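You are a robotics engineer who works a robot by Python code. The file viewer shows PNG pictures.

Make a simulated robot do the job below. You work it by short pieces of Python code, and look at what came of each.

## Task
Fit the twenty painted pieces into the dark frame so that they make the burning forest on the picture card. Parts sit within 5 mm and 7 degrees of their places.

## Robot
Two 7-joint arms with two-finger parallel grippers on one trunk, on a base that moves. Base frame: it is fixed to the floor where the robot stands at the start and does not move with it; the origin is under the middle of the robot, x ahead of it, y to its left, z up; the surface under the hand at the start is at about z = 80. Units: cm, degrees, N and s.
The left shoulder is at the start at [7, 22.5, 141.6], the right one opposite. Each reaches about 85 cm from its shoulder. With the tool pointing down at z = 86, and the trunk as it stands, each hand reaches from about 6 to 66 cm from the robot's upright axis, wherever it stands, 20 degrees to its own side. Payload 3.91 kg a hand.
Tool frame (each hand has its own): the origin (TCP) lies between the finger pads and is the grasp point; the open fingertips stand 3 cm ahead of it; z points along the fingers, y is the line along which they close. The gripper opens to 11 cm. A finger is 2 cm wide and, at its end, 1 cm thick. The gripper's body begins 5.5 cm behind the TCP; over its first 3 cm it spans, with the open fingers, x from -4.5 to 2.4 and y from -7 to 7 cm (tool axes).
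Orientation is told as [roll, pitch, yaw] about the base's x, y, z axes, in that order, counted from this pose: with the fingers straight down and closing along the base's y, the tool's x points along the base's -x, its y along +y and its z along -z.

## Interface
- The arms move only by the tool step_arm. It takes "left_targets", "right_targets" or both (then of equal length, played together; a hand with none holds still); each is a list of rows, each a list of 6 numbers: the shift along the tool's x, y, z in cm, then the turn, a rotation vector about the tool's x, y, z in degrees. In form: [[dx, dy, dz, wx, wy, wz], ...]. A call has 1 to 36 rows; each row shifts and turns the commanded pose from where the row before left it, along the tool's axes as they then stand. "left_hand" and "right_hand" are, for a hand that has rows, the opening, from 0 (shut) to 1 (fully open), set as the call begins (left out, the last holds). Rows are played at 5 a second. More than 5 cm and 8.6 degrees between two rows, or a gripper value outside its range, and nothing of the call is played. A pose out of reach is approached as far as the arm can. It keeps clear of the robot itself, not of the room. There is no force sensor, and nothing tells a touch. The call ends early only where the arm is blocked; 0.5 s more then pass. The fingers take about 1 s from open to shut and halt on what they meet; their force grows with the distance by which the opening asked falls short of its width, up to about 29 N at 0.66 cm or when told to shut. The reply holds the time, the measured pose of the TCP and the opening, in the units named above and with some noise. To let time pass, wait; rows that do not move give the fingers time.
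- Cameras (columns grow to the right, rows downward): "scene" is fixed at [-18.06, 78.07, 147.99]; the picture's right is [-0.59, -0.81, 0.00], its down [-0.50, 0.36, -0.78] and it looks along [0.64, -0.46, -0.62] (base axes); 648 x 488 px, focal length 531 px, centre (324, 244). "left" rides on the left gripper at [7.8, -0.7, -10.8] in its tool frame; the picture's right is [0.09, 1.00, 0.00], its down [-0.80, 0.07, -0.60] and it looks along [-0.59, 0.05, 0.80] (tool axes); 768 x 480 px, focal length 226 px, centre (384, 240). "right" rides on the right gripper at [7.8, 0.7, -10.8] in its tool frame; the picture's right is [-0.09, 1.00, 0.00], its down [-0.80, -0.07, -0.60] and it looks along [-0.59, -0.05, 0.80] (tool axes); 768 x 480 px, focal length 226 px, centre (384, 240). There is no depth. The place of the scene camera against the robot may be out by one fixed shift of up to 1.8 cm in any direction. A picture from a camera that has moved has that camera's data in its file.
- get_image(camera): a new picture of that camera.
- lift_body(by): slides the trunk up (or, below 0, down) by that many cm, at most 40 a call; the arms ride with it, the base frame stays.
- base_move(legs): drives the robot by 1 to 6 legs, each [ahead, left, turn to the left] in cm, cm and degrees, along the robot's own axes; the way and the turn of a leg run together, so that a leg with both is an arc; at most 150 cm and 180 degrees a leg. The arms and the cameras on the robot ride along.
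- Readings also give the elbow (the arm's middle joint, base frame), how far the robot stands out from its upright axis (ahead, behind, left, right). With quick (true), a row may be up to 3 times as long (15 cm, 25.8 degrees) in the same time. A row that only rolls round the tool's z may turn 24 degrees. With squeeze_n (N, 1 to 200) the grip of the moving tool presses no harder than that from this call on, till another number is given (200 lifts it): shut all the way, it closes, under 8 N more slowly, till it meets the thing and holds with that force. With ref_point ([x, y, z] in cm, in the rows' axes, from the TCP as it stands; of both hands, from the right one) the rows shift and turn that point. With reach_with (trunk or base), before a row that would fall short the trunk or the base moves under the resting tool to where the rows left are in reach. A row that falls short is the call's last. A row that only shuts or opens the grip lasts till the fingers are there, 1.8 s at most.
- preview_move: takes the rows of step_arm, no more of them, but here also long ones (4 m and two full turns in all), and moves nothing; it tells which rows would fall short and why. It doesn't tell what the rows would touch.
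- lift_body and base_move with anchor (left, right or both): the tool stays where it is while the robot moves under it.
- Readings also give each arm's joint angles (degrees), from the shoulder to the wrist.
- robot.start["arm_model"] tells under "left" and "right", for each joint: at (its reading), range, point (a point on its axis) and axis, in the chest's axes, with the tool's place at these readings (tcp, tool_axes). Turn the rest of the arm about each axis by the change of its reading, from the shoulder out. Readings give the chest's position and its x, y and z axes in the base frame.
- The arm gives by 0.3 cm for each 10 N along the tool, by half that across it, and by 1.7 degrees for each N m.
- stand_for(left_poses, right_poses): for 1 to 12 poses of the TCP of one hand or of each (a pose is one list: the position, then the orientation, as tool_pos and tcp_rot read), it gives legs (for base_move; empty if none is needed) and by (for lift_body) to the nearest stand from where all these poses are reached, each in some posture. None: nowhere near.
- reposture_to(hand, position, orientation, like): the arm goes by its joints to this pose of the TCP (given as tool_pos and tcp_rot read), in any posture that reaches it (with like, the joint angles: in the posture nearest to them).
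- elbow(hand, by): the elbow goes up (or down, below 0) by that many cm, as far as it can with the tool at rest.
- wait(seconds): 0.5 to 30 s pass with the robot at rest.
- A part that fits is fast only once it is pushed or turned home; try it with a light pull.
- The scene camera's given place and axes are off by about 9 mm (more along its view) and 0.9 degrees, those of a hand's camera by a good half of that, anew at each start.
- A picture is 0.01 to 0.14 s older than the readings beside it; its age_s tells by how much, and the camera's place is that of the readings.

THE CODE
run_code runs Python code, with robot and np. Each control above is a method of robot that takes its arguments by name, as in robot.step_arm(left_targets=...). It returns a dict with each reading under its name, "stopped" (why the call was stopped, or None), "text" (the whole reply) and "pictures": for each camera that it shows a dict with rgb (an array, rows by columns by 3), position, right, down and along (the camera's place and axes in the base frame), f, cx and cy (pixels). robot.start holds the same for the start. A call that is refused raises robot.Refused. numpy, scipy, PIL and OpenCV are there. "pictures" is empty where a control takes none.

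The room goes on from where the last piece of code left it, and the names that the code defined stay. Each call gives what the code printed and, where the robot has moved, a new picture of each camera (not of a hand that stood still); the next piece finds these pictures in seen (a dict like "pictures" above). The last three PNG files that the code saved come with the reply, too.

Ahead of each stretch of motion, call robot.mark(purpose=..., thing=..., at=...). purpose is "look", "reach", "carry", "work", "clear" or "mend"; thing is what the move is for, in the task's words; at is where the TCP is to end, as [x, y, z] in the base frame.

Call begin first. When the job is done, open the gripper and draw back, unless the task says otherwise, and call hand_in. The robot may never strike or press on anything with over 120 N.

Request:
begin()

```text
The code runs in /workdir/runs/start0.
time_s: 0.0
left_tool_pos: [38.19, 48.22, 110.69]
left_tcp_rot: [-0.1, 0.1, 0.0]
left_gripper_width: 11.01
left_joint angles: [-19.6, 108.0, -3.1, 104.6, -63.0, 10.6, 109.8]
left_elbow: [12.29, 50.93, 149.35]
right_tool_pos: [44.37, 1.39, 107.13]
right_tcp_rot: [-0.1, 0.1, 0.0]
right_gripper_width: 11.01
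right_joint angles: [13.8, -8.4, -31.9, 98.1, 0.8, -114.1, 32.1]
right_elbow: [15.66, -17.23, 113.54]
trunk travel left (down, up): [-91.1, 2.9]
robot x, y, heading: [-0.2, 0.18, -0.1]
stands out: [49.5, 26.5, 58.3, 28.4]
chest position: [0.37, 0.34, 141.59]
chest axes: [[1.0, 0.0, -0.0031], [0.0, 1.0, -0.0024], [0.0031, 0.0024, 1.0]]
at 0 s; pictures: scene, right, left
```

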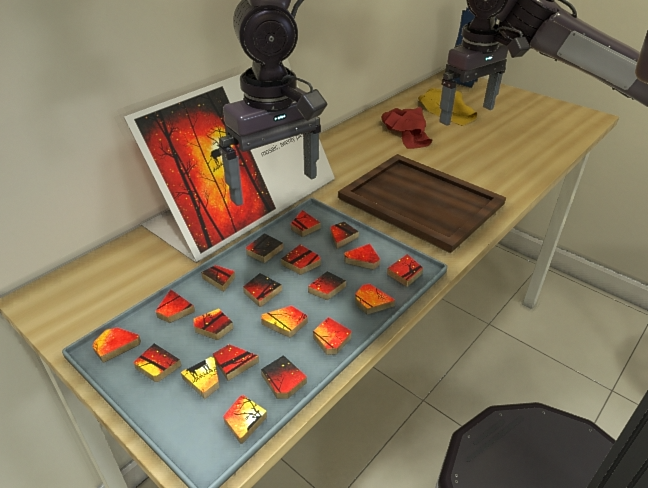

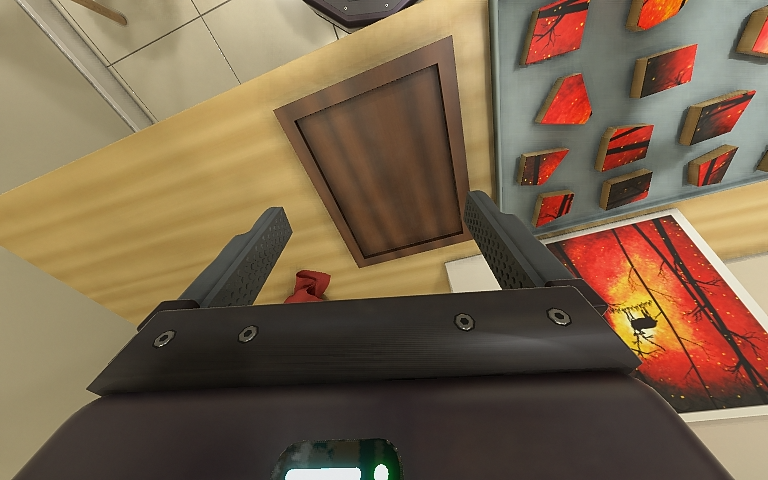

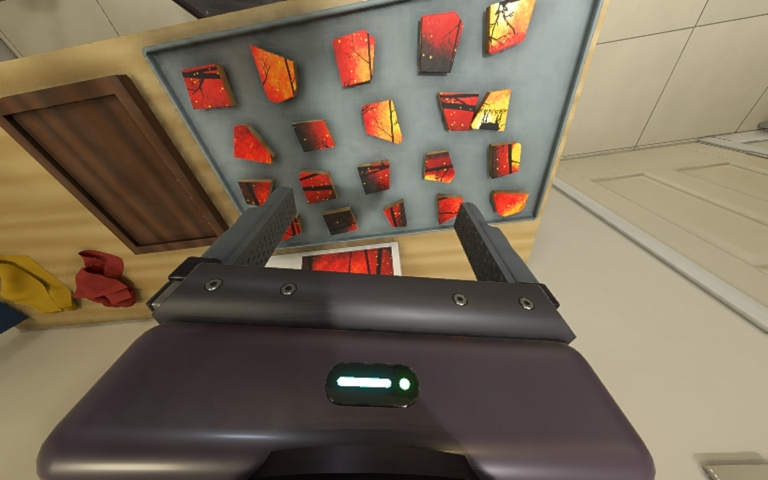

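```python
import numpy as np, cv2, os, pickle
from PIL import Image
print(robot.start.keys())
for k,v in robot.start.items():
    if k not in('pictures','text'): print(k,v)
P0=robot.start['pictures']
for k,p in P0.items():
    print(k,{a:b for a,b in p.items() if a!='rgb'})
    Image.fromarray(p['rgb']).save(f'{k}_0.png')
def up(img,box,s,name):
    x0,y0,x1,y1=box
    Image.fromarray(cv2.resize(img[y0:y1,x0:x1],None,fx=s,fy=s,interpolation=cv2.INTER_CUBIC)).save(name)
up(P0['scene']['rgb'],(110,60,350,270),5,'a.png')
up(P0['scene']['rgb'],(50,180,460,488),3.5,'b.png')
up(P0['left']['rgb'],(130,0,610,290),3,'c.png')
print(os.getcwd())
```

```text
dict_keys(['stopped', 'text', 'time_s', 'left_tool_pos', 'left_tcp_rot', 'left_gripper_width', 'left_joint angles', 'left_elbow', 'right_tool_pos', 'right_tcp_rot', 'right_gripper_width', 'right_joint angles', 'right_elbow', 'trunk travel left (down, up)', 'robot x, y, heading', 'stands out', 'chest position', 'chest axes', 'pictures', 'arm_model'])
stopped None
time_s 0.0
left_tool_pos [38.19, 48.22, 110.69]
left_tcp_rot [-0.1, 0.1, 0.0]
left_gripper_width 11.01
left_joint angles [-19.6, 108.0, -3.1, 104.6, -63.0, 10.6, 109.8]
left_elbow [12.29, 50.93, 149.35]
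right_tool_pos [44.37, 1.39, 107.13]
right_tcp_rot [-0.1, 0.1, 0.0]
right_gripper_width 11.01
right_joint angles [13.8, -8.4, -31.9, 98.1, 0.8, -114.1, 32.1]
right_elbow [15.66, -17.23, 113.54]
trunk travel left (down, up) [-91.1, 2.9]
robot x, y, heading [-0.2, 0.18, -0.1]
stands out [49.5, 26.5, 58.3, 28.4]
chest position [0.37, 0.34, 141.59]
chest axes [[1.0, 0.0, -0.0031], [0.0, 1.0, -0.0024], [0.0031, 0.0024, 1.0]]
arm_model {'left': {'at': [-19.63, 107.99, -3.07, 104.56, -63.04, 10.57, 109.79], 'range': [[-66.0, 170.0], [-23.0, 147.0], [-147.0, 147.0], [2.0, 144.0], [-84.0, 84.0], [-115.0, 115.0], [-172.0, 172.0]], 'point': [[6.56, 15.16, 0.08], [6.56, 22.16, 0.09], [7.49, 30.72, 2.73], [11.49, 50.71, 8.14], [36.93, 46.23, -4.08], [37.43, 47.55, -11.45], [37.46, 47.57, -16.95]], 'axis': [[0.0, -1.0, -0.0024], [0.9429, 0.0008, -0.333], [-0.1029, -0.9504, -0.2935], [-0.3667, 0.3105, -0.877], [-0.3321, -0.9242, -0.1884], [-0.9409, 0.3388, -0.0036], [-0.0051, -0.0036, 1.0]], 'slides': [False, False, False, False, False, False, False], 'tcp': [37.53, 47.62, -30.45], 'tool_axes': [[-1.0, 0.0002, -0.0051], [0.0002, 1.0, 0.0036], [0.0051, 0.0036, -1.0]]}, 'right': {'at': [13.79, -8.39, -31.87, 98.14, 0.77, -114.09, 32.13], 'range': [[-66.0, 170.0], [-23.0, 147.0], [-147.0, 147.0], [2.0, 144.0], [-84.0, 84.0], [-115.0, 115.0], [-172.0, 172.0]], 'point': [[6.56, -15.84, 0.0], [6.56, -22.84, -0.01], [8.71, -21.5, -8.65], [15.34, -17.35, -28.24], [37.8, -2.79, -18.26], [43.58, 0.84, -15.16], [43.61, 0.86, -20.66]], 'axis': [[0.0, -1.0, -0.0024], [-0.9704, 0.0006, -0.2414], [0.2388, 0.1481, -0.9597], [0.5422, -0.8402, 0.0052], [0.3505, 0.2205, -0.9102], [0.5319, -0.8468, -0.0003], [0.0053, 0.0037, -1.0]], 'slides': [False, False, False, False, False, False, False], 'tcp': [43.68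, 0.91, -34.16], 'tool_axes': [[-1.0, 0.0, -0.0053], [0.0, 1.0, 0.0037], [0.0053, 0.0037, -1.0]]}}
scene {'position': array([-18.06,  78.07, 147.99]), 'right': array([-0.5855, -0.8107,  0.    ]), 'down': array([-0.5023,  0.3628, -0.7849]), 'along': array([ 0.6363, -0.4596, -0.6196]), 'f': 531.0, 'cx': 324.0, 'cy': 244.0, 'age_s': 0.068}
right {'position': array([ 36.59,   2.13, 117.94]), 'right': array([ 0.0867,  0.9962, -0.0021]), 'down': array([ 0.8015, -0.0685,  0.594 ]), 'along': array([ 0.5916, -0.0532, -0.8045]), 'f': 226.3, 'cx': 384.0, 'cy': 240.0, 'age_s': 0.038}
left {'position': array([ 30.63,  47.42, 121.48]), 'right': array([-8.730e-02,  9.961e-01,  5.000e-04]), 'down': array([0.8014, 0.0699, 0.5939]), 'along': array([ 0.5916,  0.0523, -0.8045]), 'f': 226.3, 'cx': 384.0, 'cy': 240.0, 'age_s': 0.028}
/workdir/runs/start0
at 0 s; pictures: a.png, b.png, c.png
```

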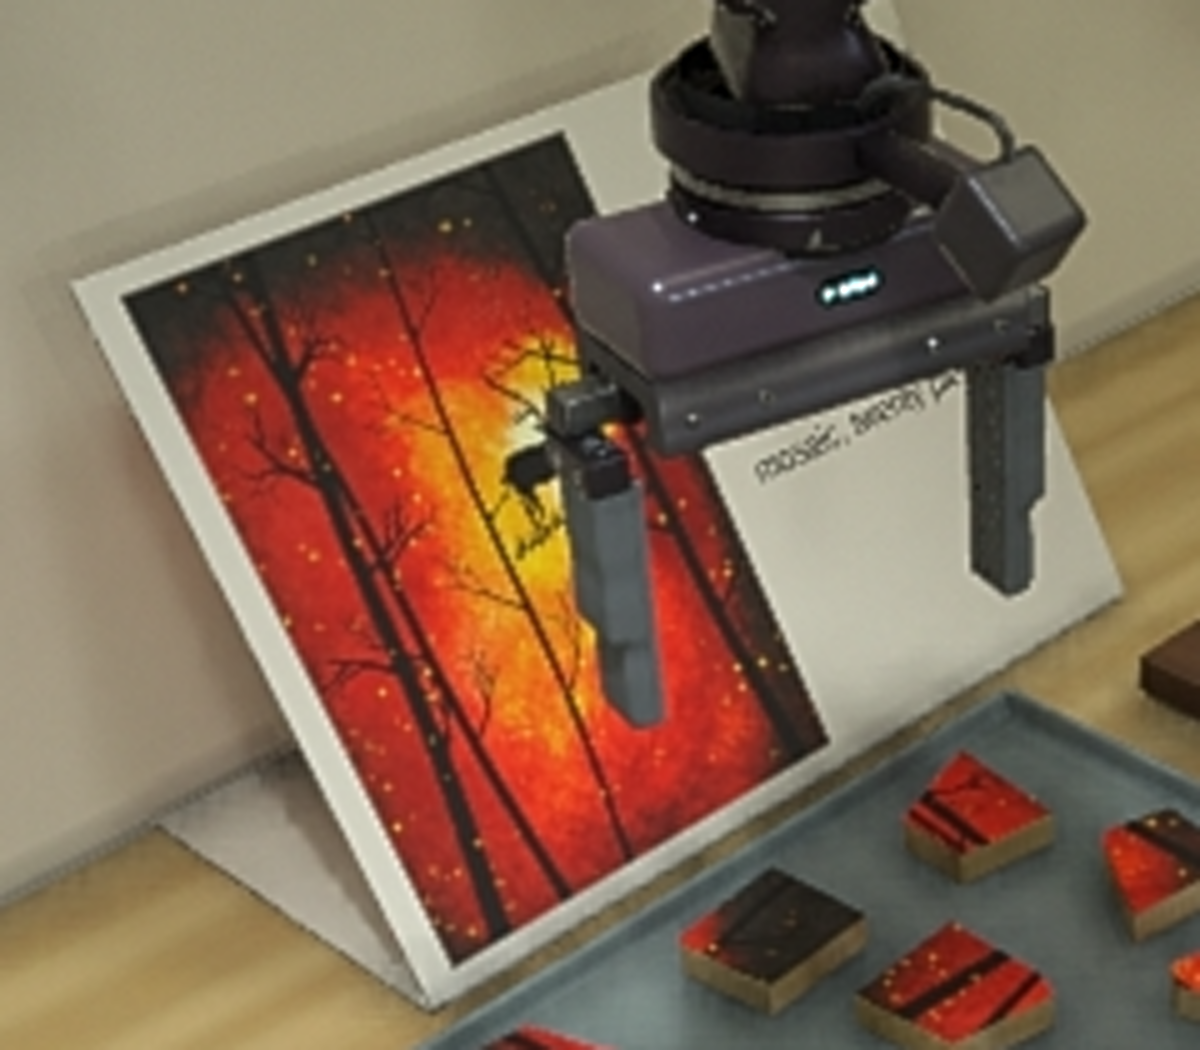

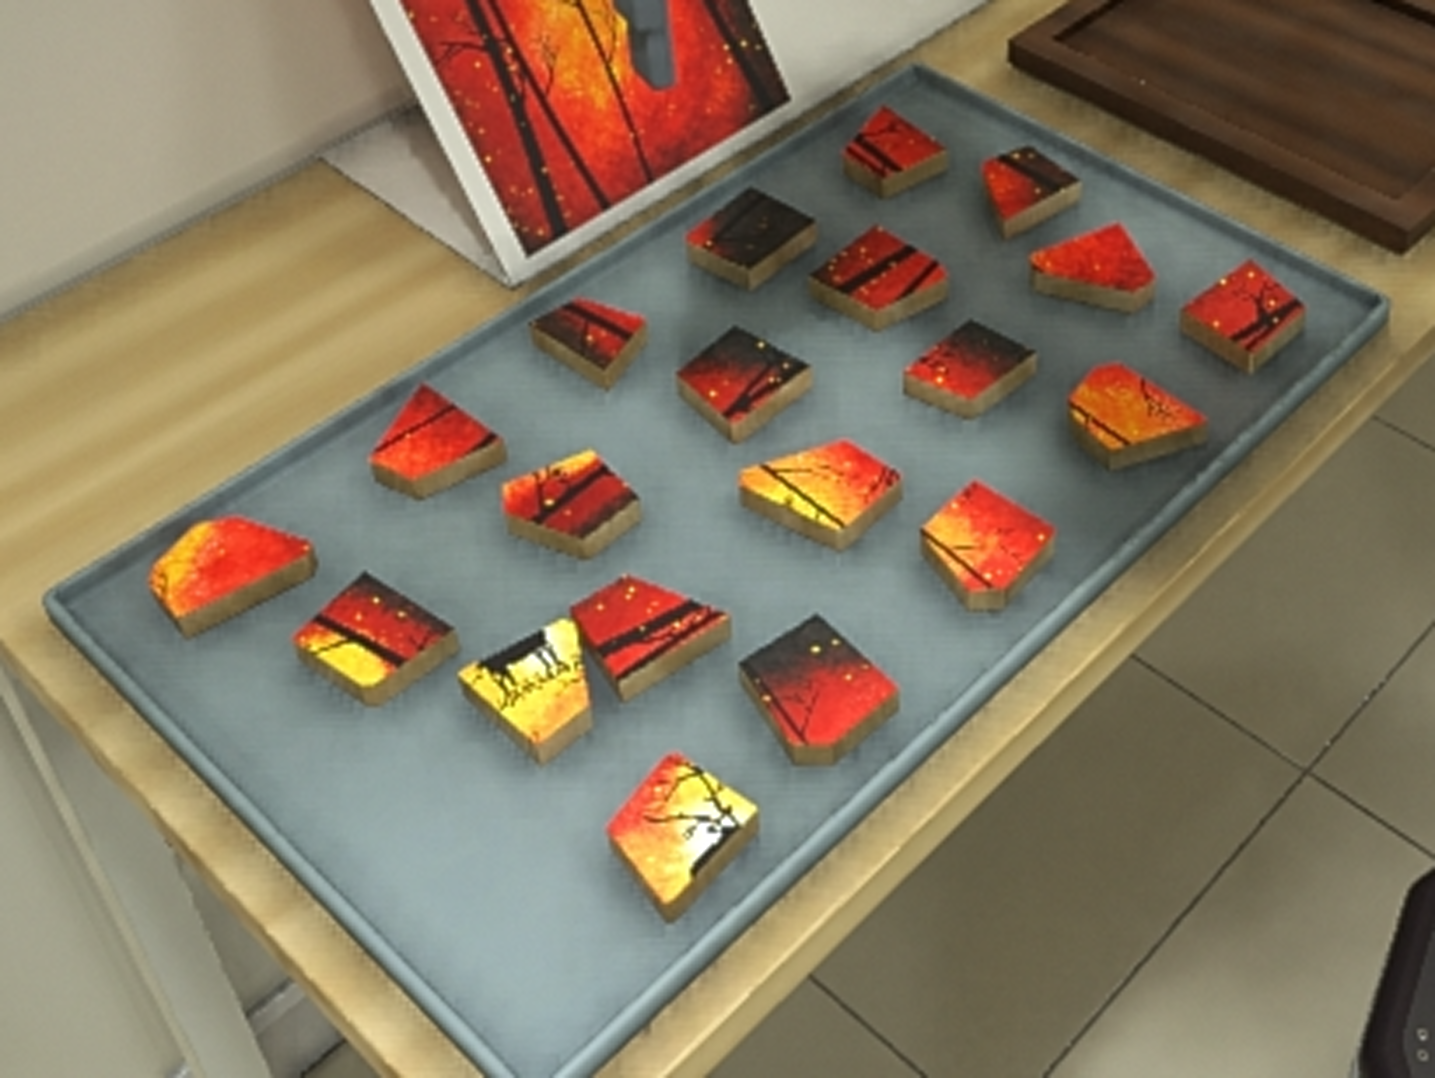

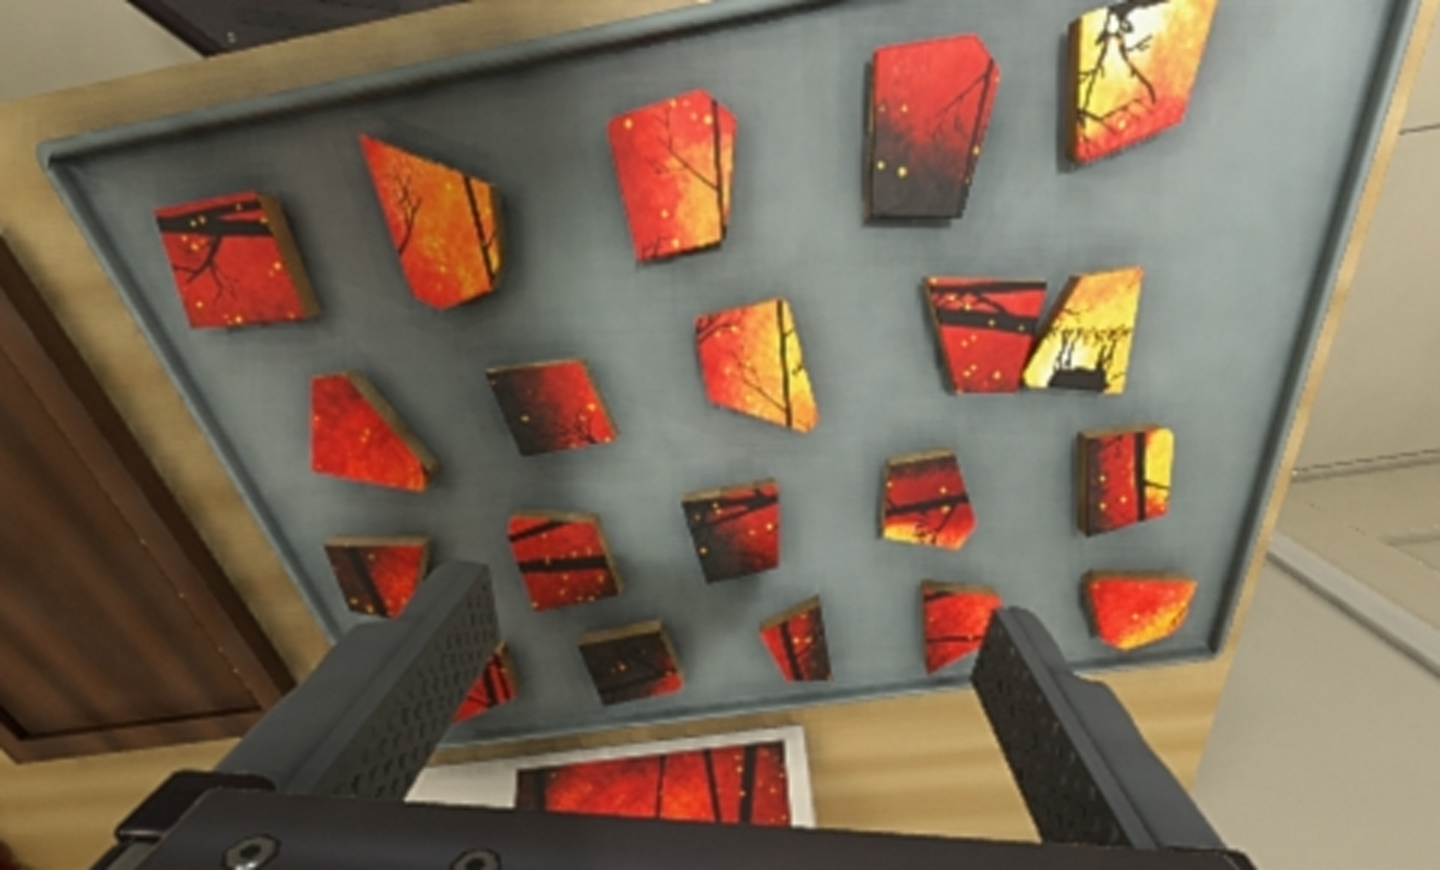

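```python
import time
def grab(cam,n=8):
    ims=[];ps=[]
    for i in range(n):
        r=robot.get_image(camera=cam)
        p=r['pictures'][cam]
        ims.append(p['rgb'].astype(np.float32)); ps.append(p)
    q={k:np.mean([np.array(p[k],float) for p in ps],0) for k in('position','right','down','along','f','cx','cy')}
    q['rgb']=np.mean(ims,0); q['cam']=cam; q['r']={k:v for k,v in r.items() if k!='pictures'}
    q['ps']=[{a:b for a,b in p.items() if a!='rgb'} for p in ps]
    q['std']=np.std(ims,0).mean()
    return q
t=time.time()
V0={c:grab(c,8) for c in('scene','left','right')}
print(time.time()-t)
for c in V0: print(c,V0[c]['std'],[p['position'] for p in V0[c]['ps']][:4]); 
print(V0['right']['r'])
def u8(a): return np.clip(a,0,255).astype(np.uint8)
def proj(p,X):
    X=np.asarray(X,float); d=X-p['position']
    z=d@p['along']
    return np.stack([p['cx']+p['f']*(d@p['right'])/z,p['cy']+p['f']*(d@p['down'])/z],-1)
def ray(p,uv):
    uv=np.asarray(uv,float)
    return p['along']+((uv[...,0:1]-p['cx'])/p['f'])*p['right']+((uv[...,1:2]-p['cy'])/p['f'])*p['down']
def unproj(p,uv,z):
    d=ray(p,uv); t=(z-p['position'][2])/d[...,2:3]
    return p['position']+t*d
def ortho(p,z,xr,yr,s):
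    # up = +x, left = +y
    xs=np.arange(xr[1],xr[0],-1/s); ys=np.arange(yr[1],yr[0],-1/s)
    X,Y=np.meshgrid(xs,ys,indexing='ij')
    uv=proj(p,np.stack([X,Y,np.full_like(X,z)],-1)).astype(np.float32)
    return cv2.remap(p['rgb'].astype(np.float32),uv[...,0],uv[...,1],cv2.INTER_CUBIC)
for c in V0:
    Image.fromarray(u8(ortho(V0[c],82,(15,80),(-20,85),13))).save(c+'_o.png')
```

```text
15.719160556793213
scene 0.7234984 [array([-18.06,  78.07, 147.99]), array([-18.06,  78.07, 147.99]), array([-18.06,  78.07, 147.99]), array([-18.06,  78.07, 147.99])]
left 3.0235364 [array([ 30.63,  47.42, 121.48]), array([ 30.63,  47.42, 121.48]), array([ 30.63,  47.42, 121.48]), array([ 30.63,  47.42, 121.48])]
right 5.8931084 [array([ 36.59,   2.13, 117.94]), array([ 36.59,   2.13, 117.94]), array([ 36.59,   2.13, 117.94]), array([ 36.59,   2.13, 117.94])]
{'stopped': None, 'text': 'taken', 'taken': ''}
at 0 s; pictures: scene_o.png, left_o.png, right_o.png
```

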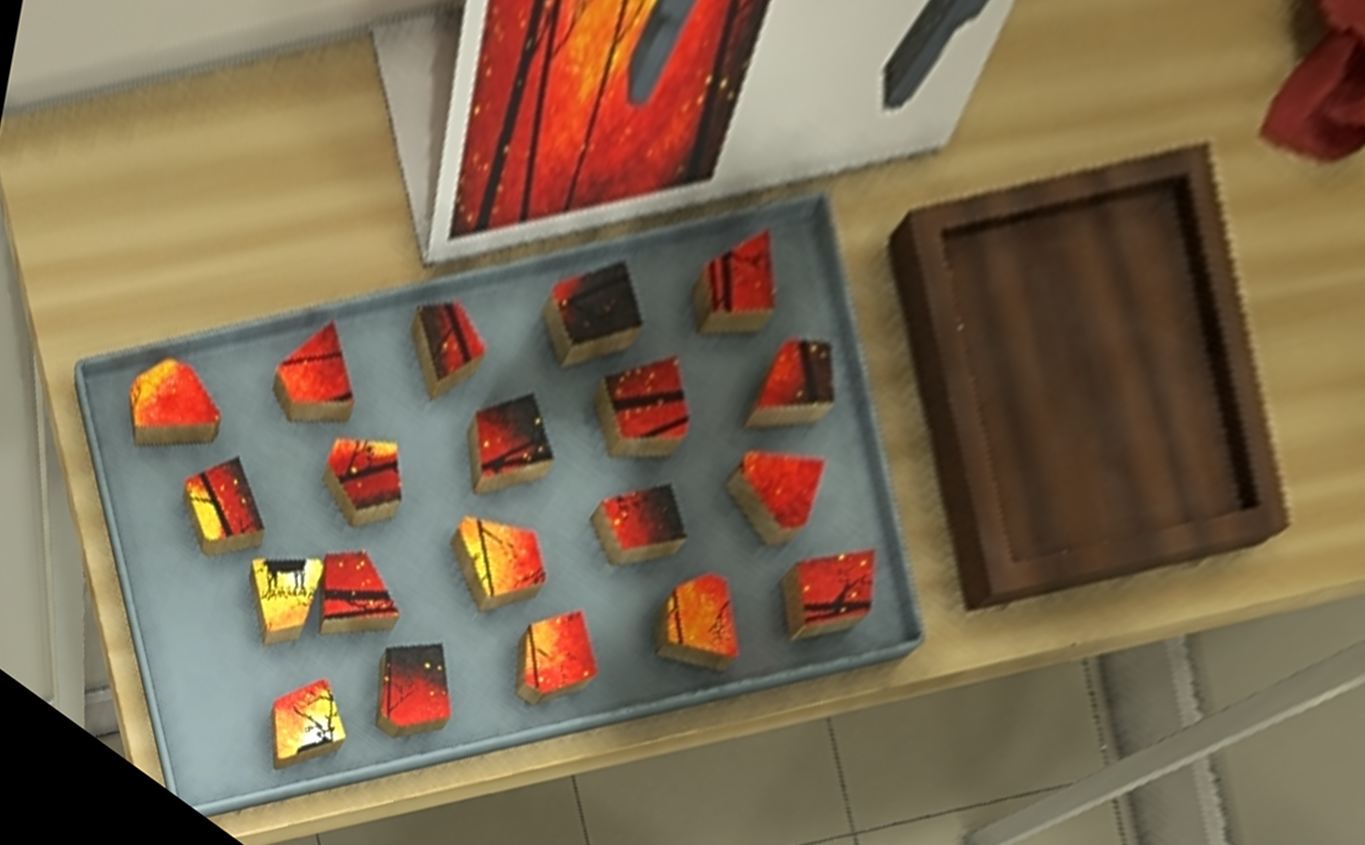

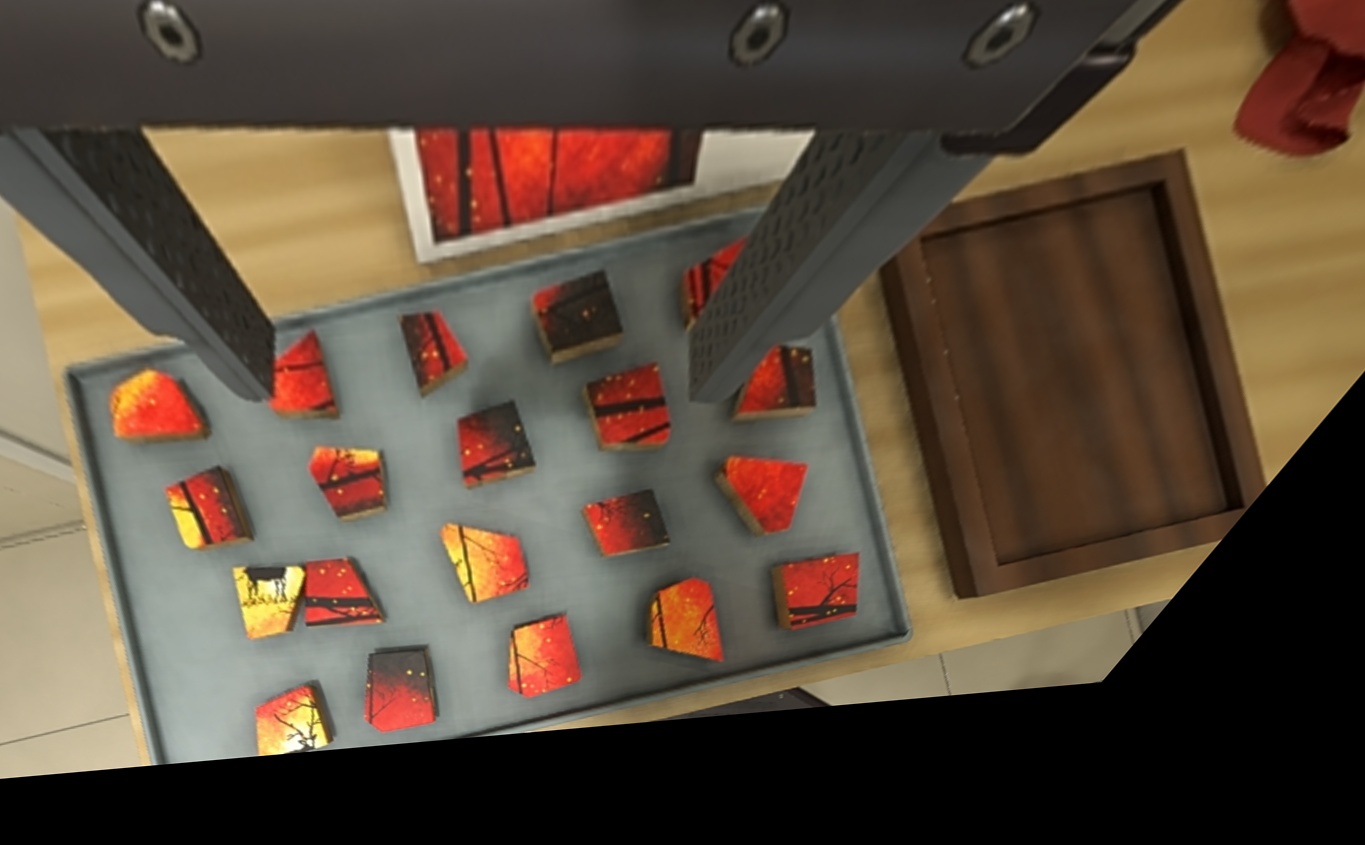

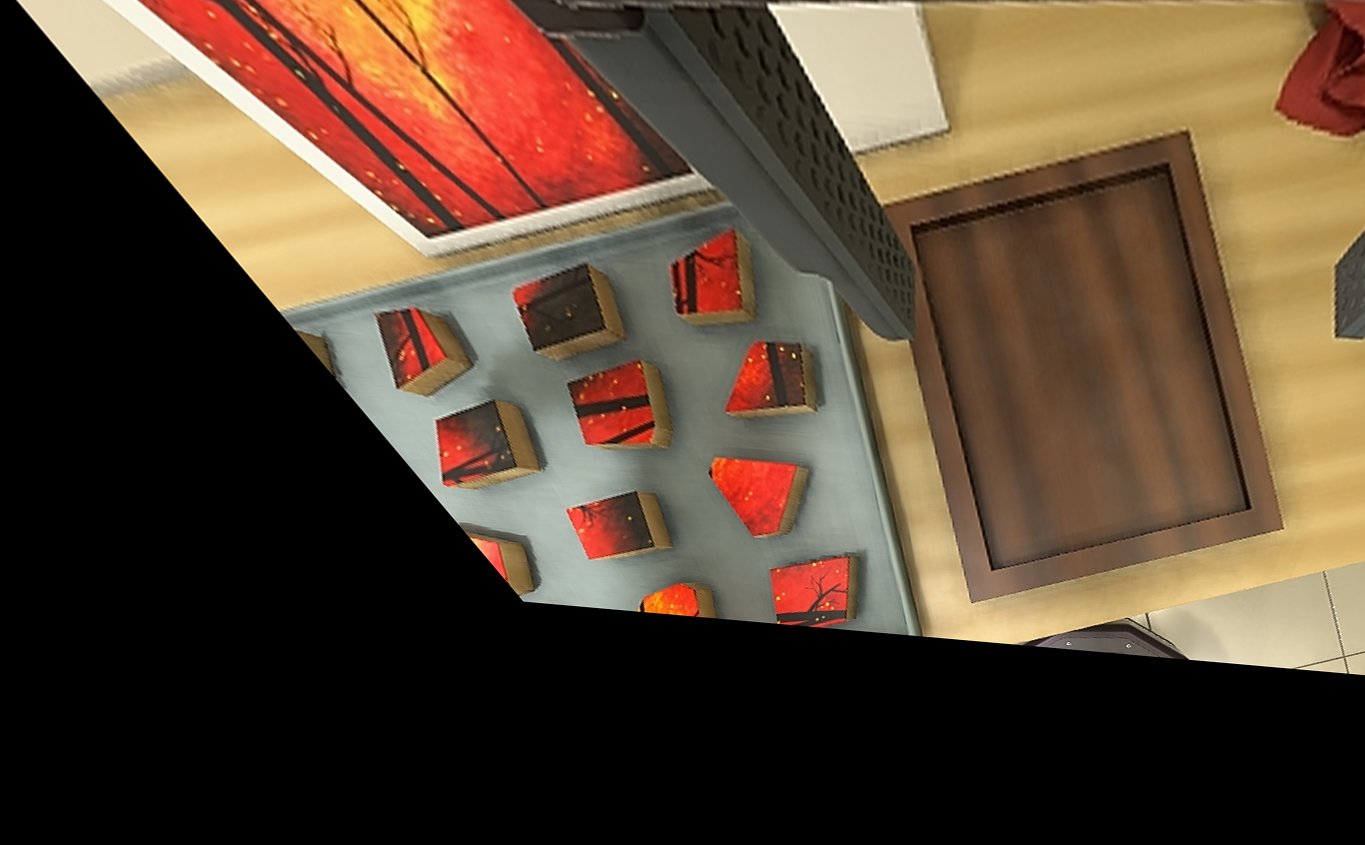

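```python
def save(img,name): Image.fromarray(u8(img)).save(name)
def upf(p,box,s,name=None):
    x0,y0,x1,y1=box
    im=cv2.resize(p['rgb'][y0:y1,x0:x1].astype(np.float32),None,fx=s,fy=s,interpolation=cv2.INTER_CUBIC)
    if name: save(im,name)
    return im
V0={c:grab(c,24) for c in('scene','left','right')}
pickle.dump(V0,open('V0.pkl','wb'))
c=np.array([(122,297),(563,131),(831,742),(452,968)],float)
c=(c+.5)/5-.5+[110,60]
W,H=600,840
Hm=cv2.getPerspectiveTransform(np.float32([(0,0),(W,0),(W,H),(0,H)]),np.float32(c))
cardS=cv2.warpPerspective(V0['scene']['rgb'],Hm,(W,H),flags=cv2.INTER_CUBIC|cv2.WARP_INVERSE_MAP)
save(cardS,'a.png')
upf(V0['right'],(500,190,768,440),5,'b.png')
im1=upf(V0['scene'],(170,335,270,410),8); im2=upf(V0['left'],(425,75,525,150),8)
save(np.hstack([im1,im2]),'c.png')
```

```text
at 0 s; pictures: a.png, b.png, c.png
```

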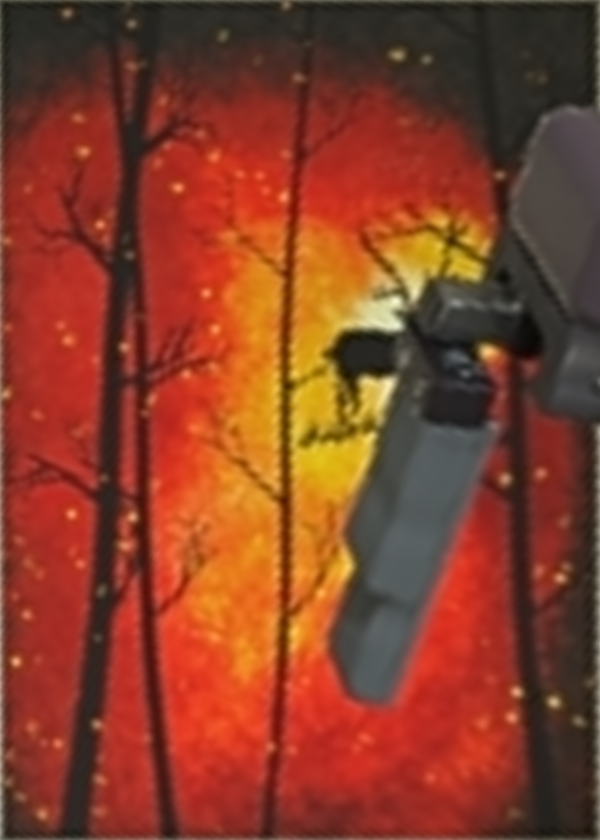

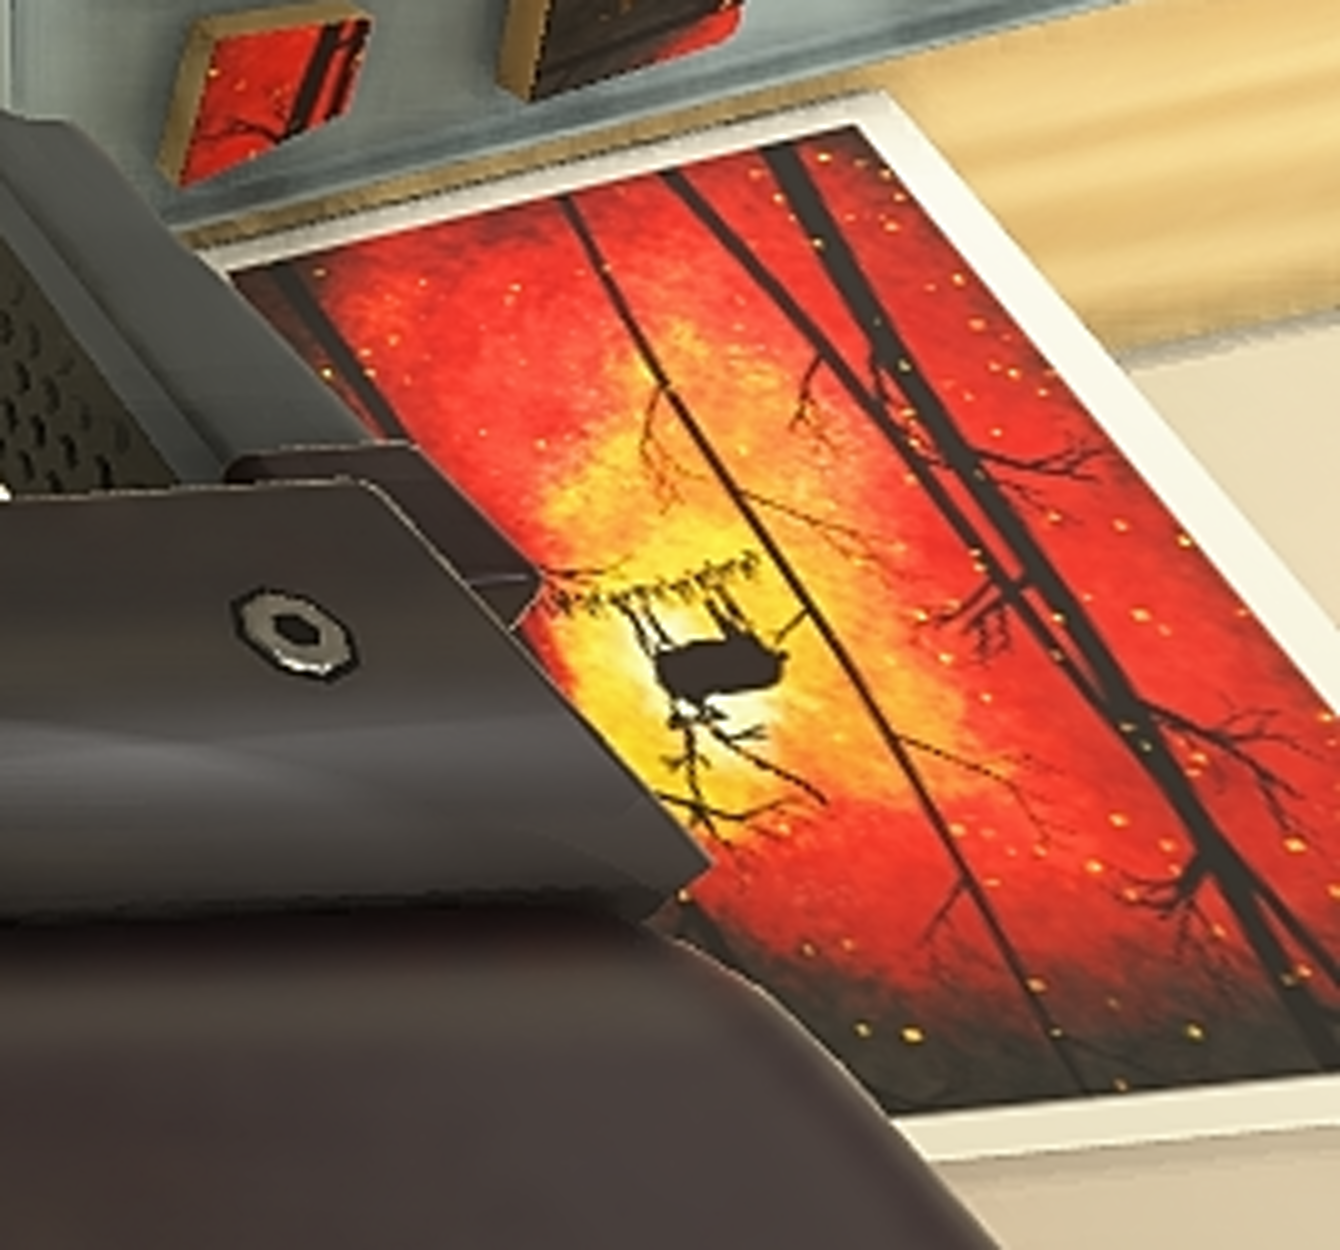

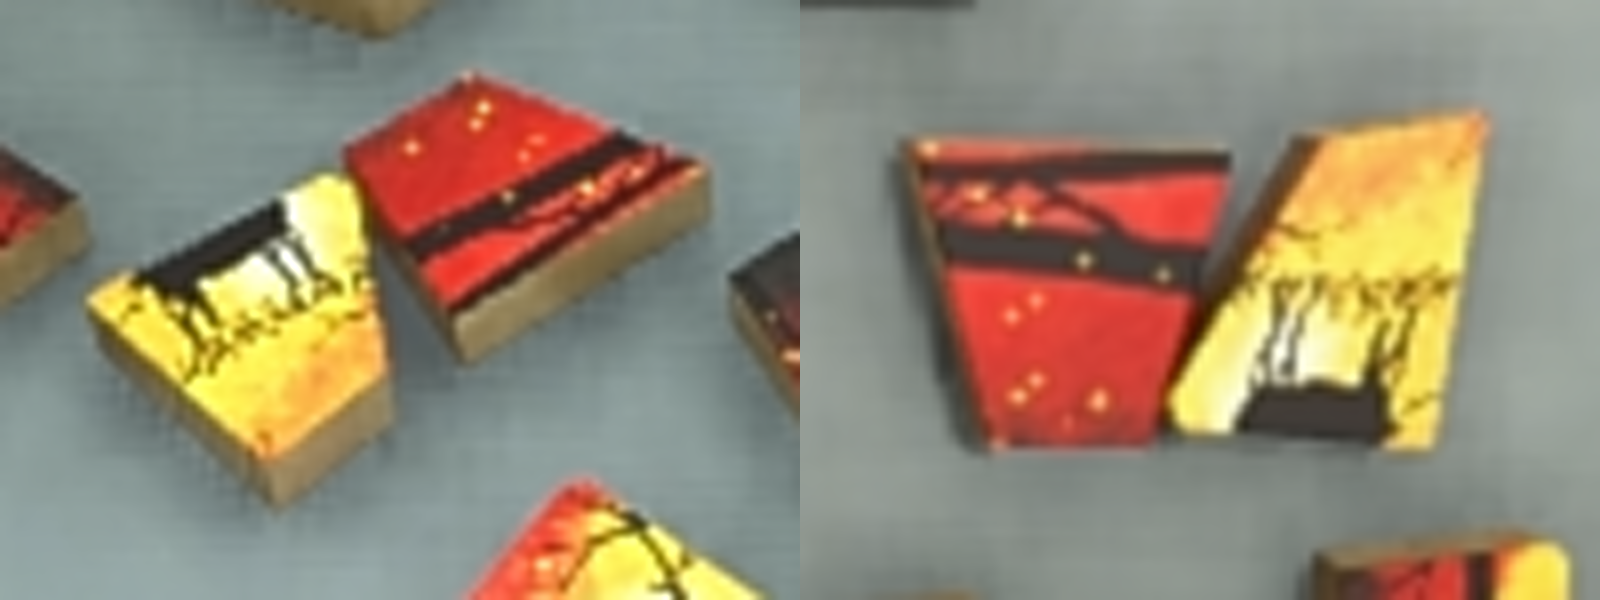

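```python
# rough piece centres from the left ortho (px at 13 px/cm)
cpx=[(158,405),(303,378),(432,347),(575,310),(720,280),
     (203,508),(348,478),(495,442),(630,402),(780,378),
     (268,598),(340,592),(487,562),(625,524),(768,492),
     (290,722),(400,690),(545,655),(687,617),(822,590)]
C0=np.array([(80-v/13,85-u/13) for u,v in cpx])
print(C0.round(1))
def crop(p,c,z,half=4.5,s=36): return ortho(p,z,(c[0]-half,c[0]+half),(c[1]-half,c[1]+half),s)[:int(2*half*s),:int(2*half*s)]
def sheet(ims,nc,labels=None):
    h,w=ims[0].shape[:2]
    nr=(len(ims)+nc-1)//nc
    S=np.zeros((nr*h,nc*w,3),np.uint8)
    for i,im in enumerate(ims):
        im=np.ascontiguousarray(u8(im))
        cv2.putText(im,str(i if labels is None else labels[i]),(4,20),0,0.7,(255,255,255),2)
        S[i//nc*h:(i//nc+1)*h,i%nc*w:(i%nc+1)*w]=im
    return S
save(sheet([crop(V0['left'],c,82,4,37.5) for c in C0],5),'a.png')
save(sheet([crop(V0['scene'],c+[0.4,-1.3],82,4,37.5) for c in C0],5),'b.png')
ids=[2,3,4,7,8,9,13,14,19]
save(sheet([crop(V0['right'],C0[i]+[0.2,0.8],82,4,37.5) for i in ids],5,ids),'c.png')
```

```text
[[48.8 72.8]
 [50.9 61.7]
 [53.3 51.8]
 [56.2 40.8]
 [58.5 29.6]
 [40.9 69.4]
 [43.2 58.2]
 [46.  46.9]
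 [49.1 36.5]
 [50.9 25. ]
 [34.  64.4]
 [34.5 58.8]
 [36.8 47.5]
 [39.7 36.9]
 [42.2 25.9]
 [24.5 62.7]
 [26.9 54.2]
 [29.6 43.1]
 [32.5 32.2]
 [34.6 21.8]]
at 0 s; pictures: a.png, b.png, c.png
```

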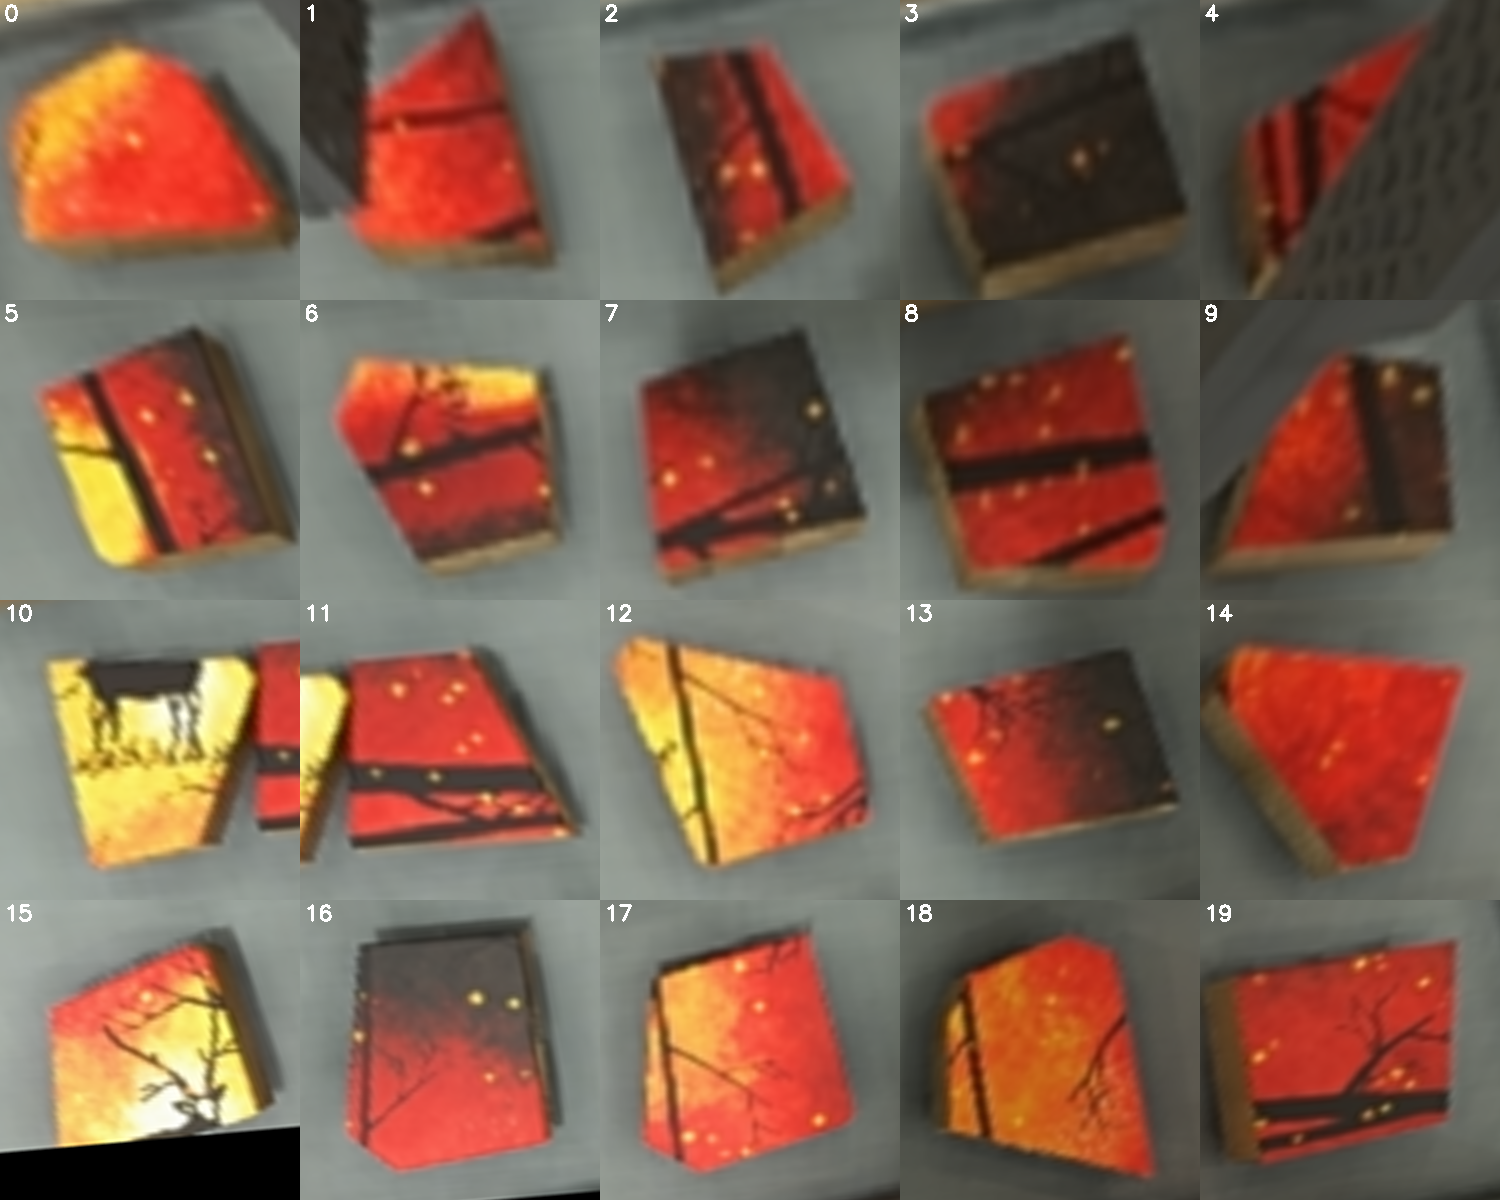

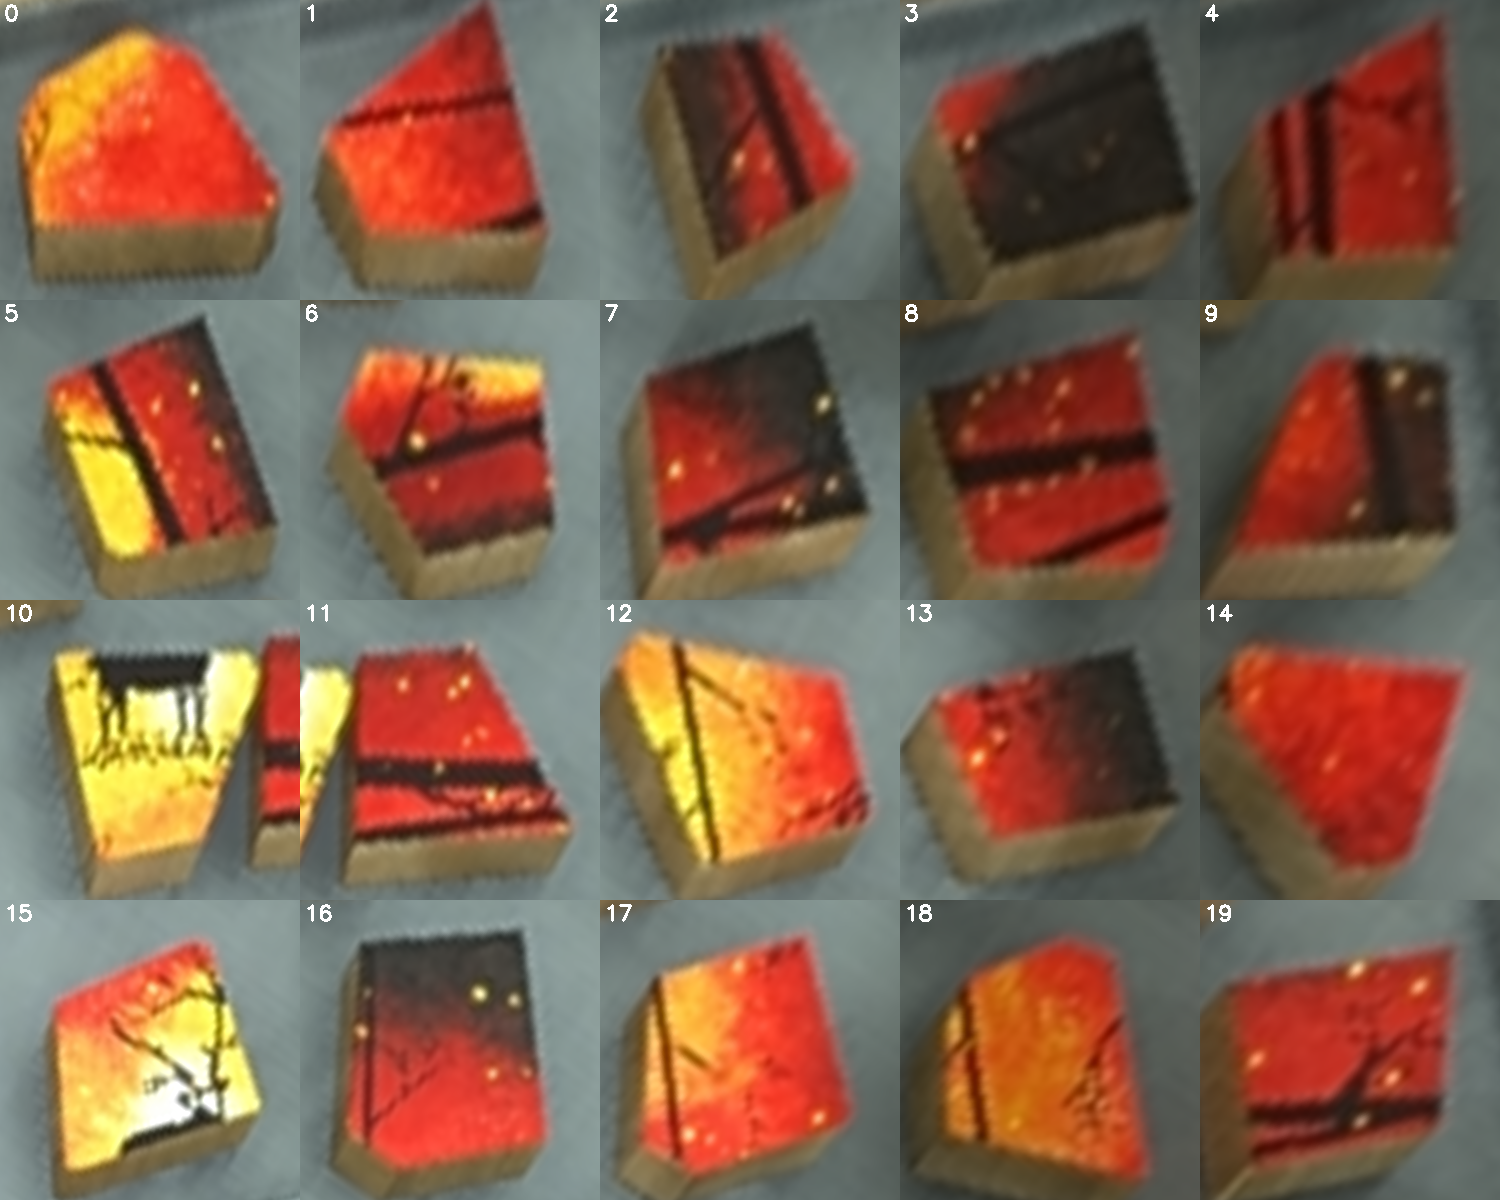

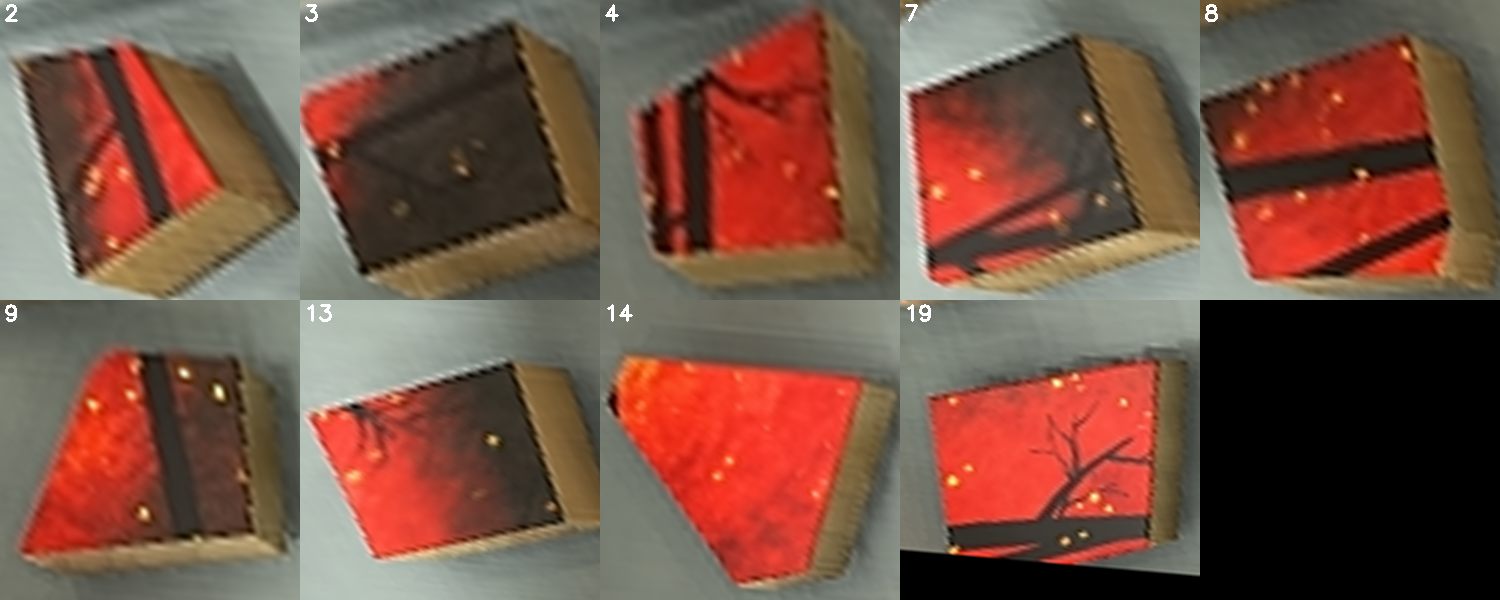

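```python
raw={0:[(20,122),(35,85),(135,27),(188,48),(280,190),(275,217),(37,228)],
1:[(325,135),(488,0),(548,228),(365,235)],
2:[(662,43),(772,33),(858,162),(722,265)],
3:[(932,112),(948,88),(1143,25),(1197,205),(995,265)],
4:[(1260,115),(1445,15),(1458,248),(1275,258)],
5:[(48,385),(203,317),(278,523),(135,560),(108,548)],
6:[(338,415),(367,350),(543,360),(553,523),(425,558)],
7:[(645,378),(808,323),(870,510),(665,568)],
8:[(925,393),(1138,330),(1170,515),(1158,565),(975,570)],
9:[(1232,550),(1300,385),(1330,352),(1447,360),(1455,533)],
10:[(55,652),(245,650),(260,672),(205,838),(98,860)],
11:[(360,657),(475,648),(572,825),(355,843)],
12:[(617,665),(638,632),(840,672),(872,820),(703,865)],
13:[(935,695),(1130,648),(1180,798),(995,842)],
14:[(1222,690),(1245,645),(1468,665),(1412,855),(1345,868)],
15:[(55,1003),(205,938),(262,1108),(65,1170)],
16:[(360,943),(523,930),(548,1140),(402,1168),(350,1135)],
17:[(655,978),(808,933),(852,1112),(695,1172),(642,1142)],
18:[(945,1010),(965,982),(1068,935),(1113,953),(1150,1178),(945,1133)],
19:[(1237,985),(1455,945),(1445,1120),(1255,1168)]}
polyS={}
for i,pts in raw.items():
    pts=np.array(pts,float)-[i%5*300,i//5*300]
    c=C0[i]+[0.4,-1.3]
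    polyS[i]=np.stack([c[0]+4-pts[:,1]/37.5,c[1]+4-pts[:,0]/37.5],1)
def area(P): 
    return 0.5*np.sum(P[:,0]*np.roll(P[:,1],-1)-P[:,1]*np.roll(P[:,0],-1))
def centroid(P):
    Q=np.roll(P,-1,0); cr=P[:,0]*Q[:,1]-P[:,1]*Q[:,0]
    return ((P+Q)*cr[:,None]).sum(0)/(3*cr.sum())
print([round(area(polyS[i]),1) for i in range(20)],sum(area(polyS[i]) for i in range(20)))
# card from right camera
cr=np.array([(856,124),(222,272)],float)
# use feature alignment: initial from 4 matched features (card px in cardS) -> right view px (5x crop)
src=np.float32([(0,840),(553,700),(398,53),(68,12),(287,497),(82,152),(272,748),(301,77)])
dst=np.float32([(856,124),(327,373),(911,1035),(np.nan,np.nan),(738,492),(1296,845),(606,267),(1036,986)])
ok=~np.isnan(dst[:,0]); dst=(dst+.5)/5-.5+[500,190]
Hr,_=cv2.findHomography(src[ok],np.float32(dst[ok]),0)
cardR=cv2.warpPerspective(V0['right']['rgb'],Hr,(W,H),flags=cv2.INTER_CUBIC|cv2.WARP_INVERSE_MAP)
save(np.hstack([cardS,cardR]),'a.png')
```

```text
[np.float64(-26.2), np.float64(-22.7), np.float64(-18.3), np.float64(-28.8), np.float64(-25.1), np.float64(-24.5), np.float64(-23.8), np.float64(-26.3), np.float64(-31.2), np.float64(-23.2), np.float64(-22.2), np.float64(-21.9), np.float64(-27.7), np.float64(-21.8), np.float64(-24.7), np.float64(-22.3), np.float64(-28.1), np.float64(-25.4), np.float64(-25.8), np.float64(-26.1)] -496.2318222222212
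at 0 s; pictures: a.png
```

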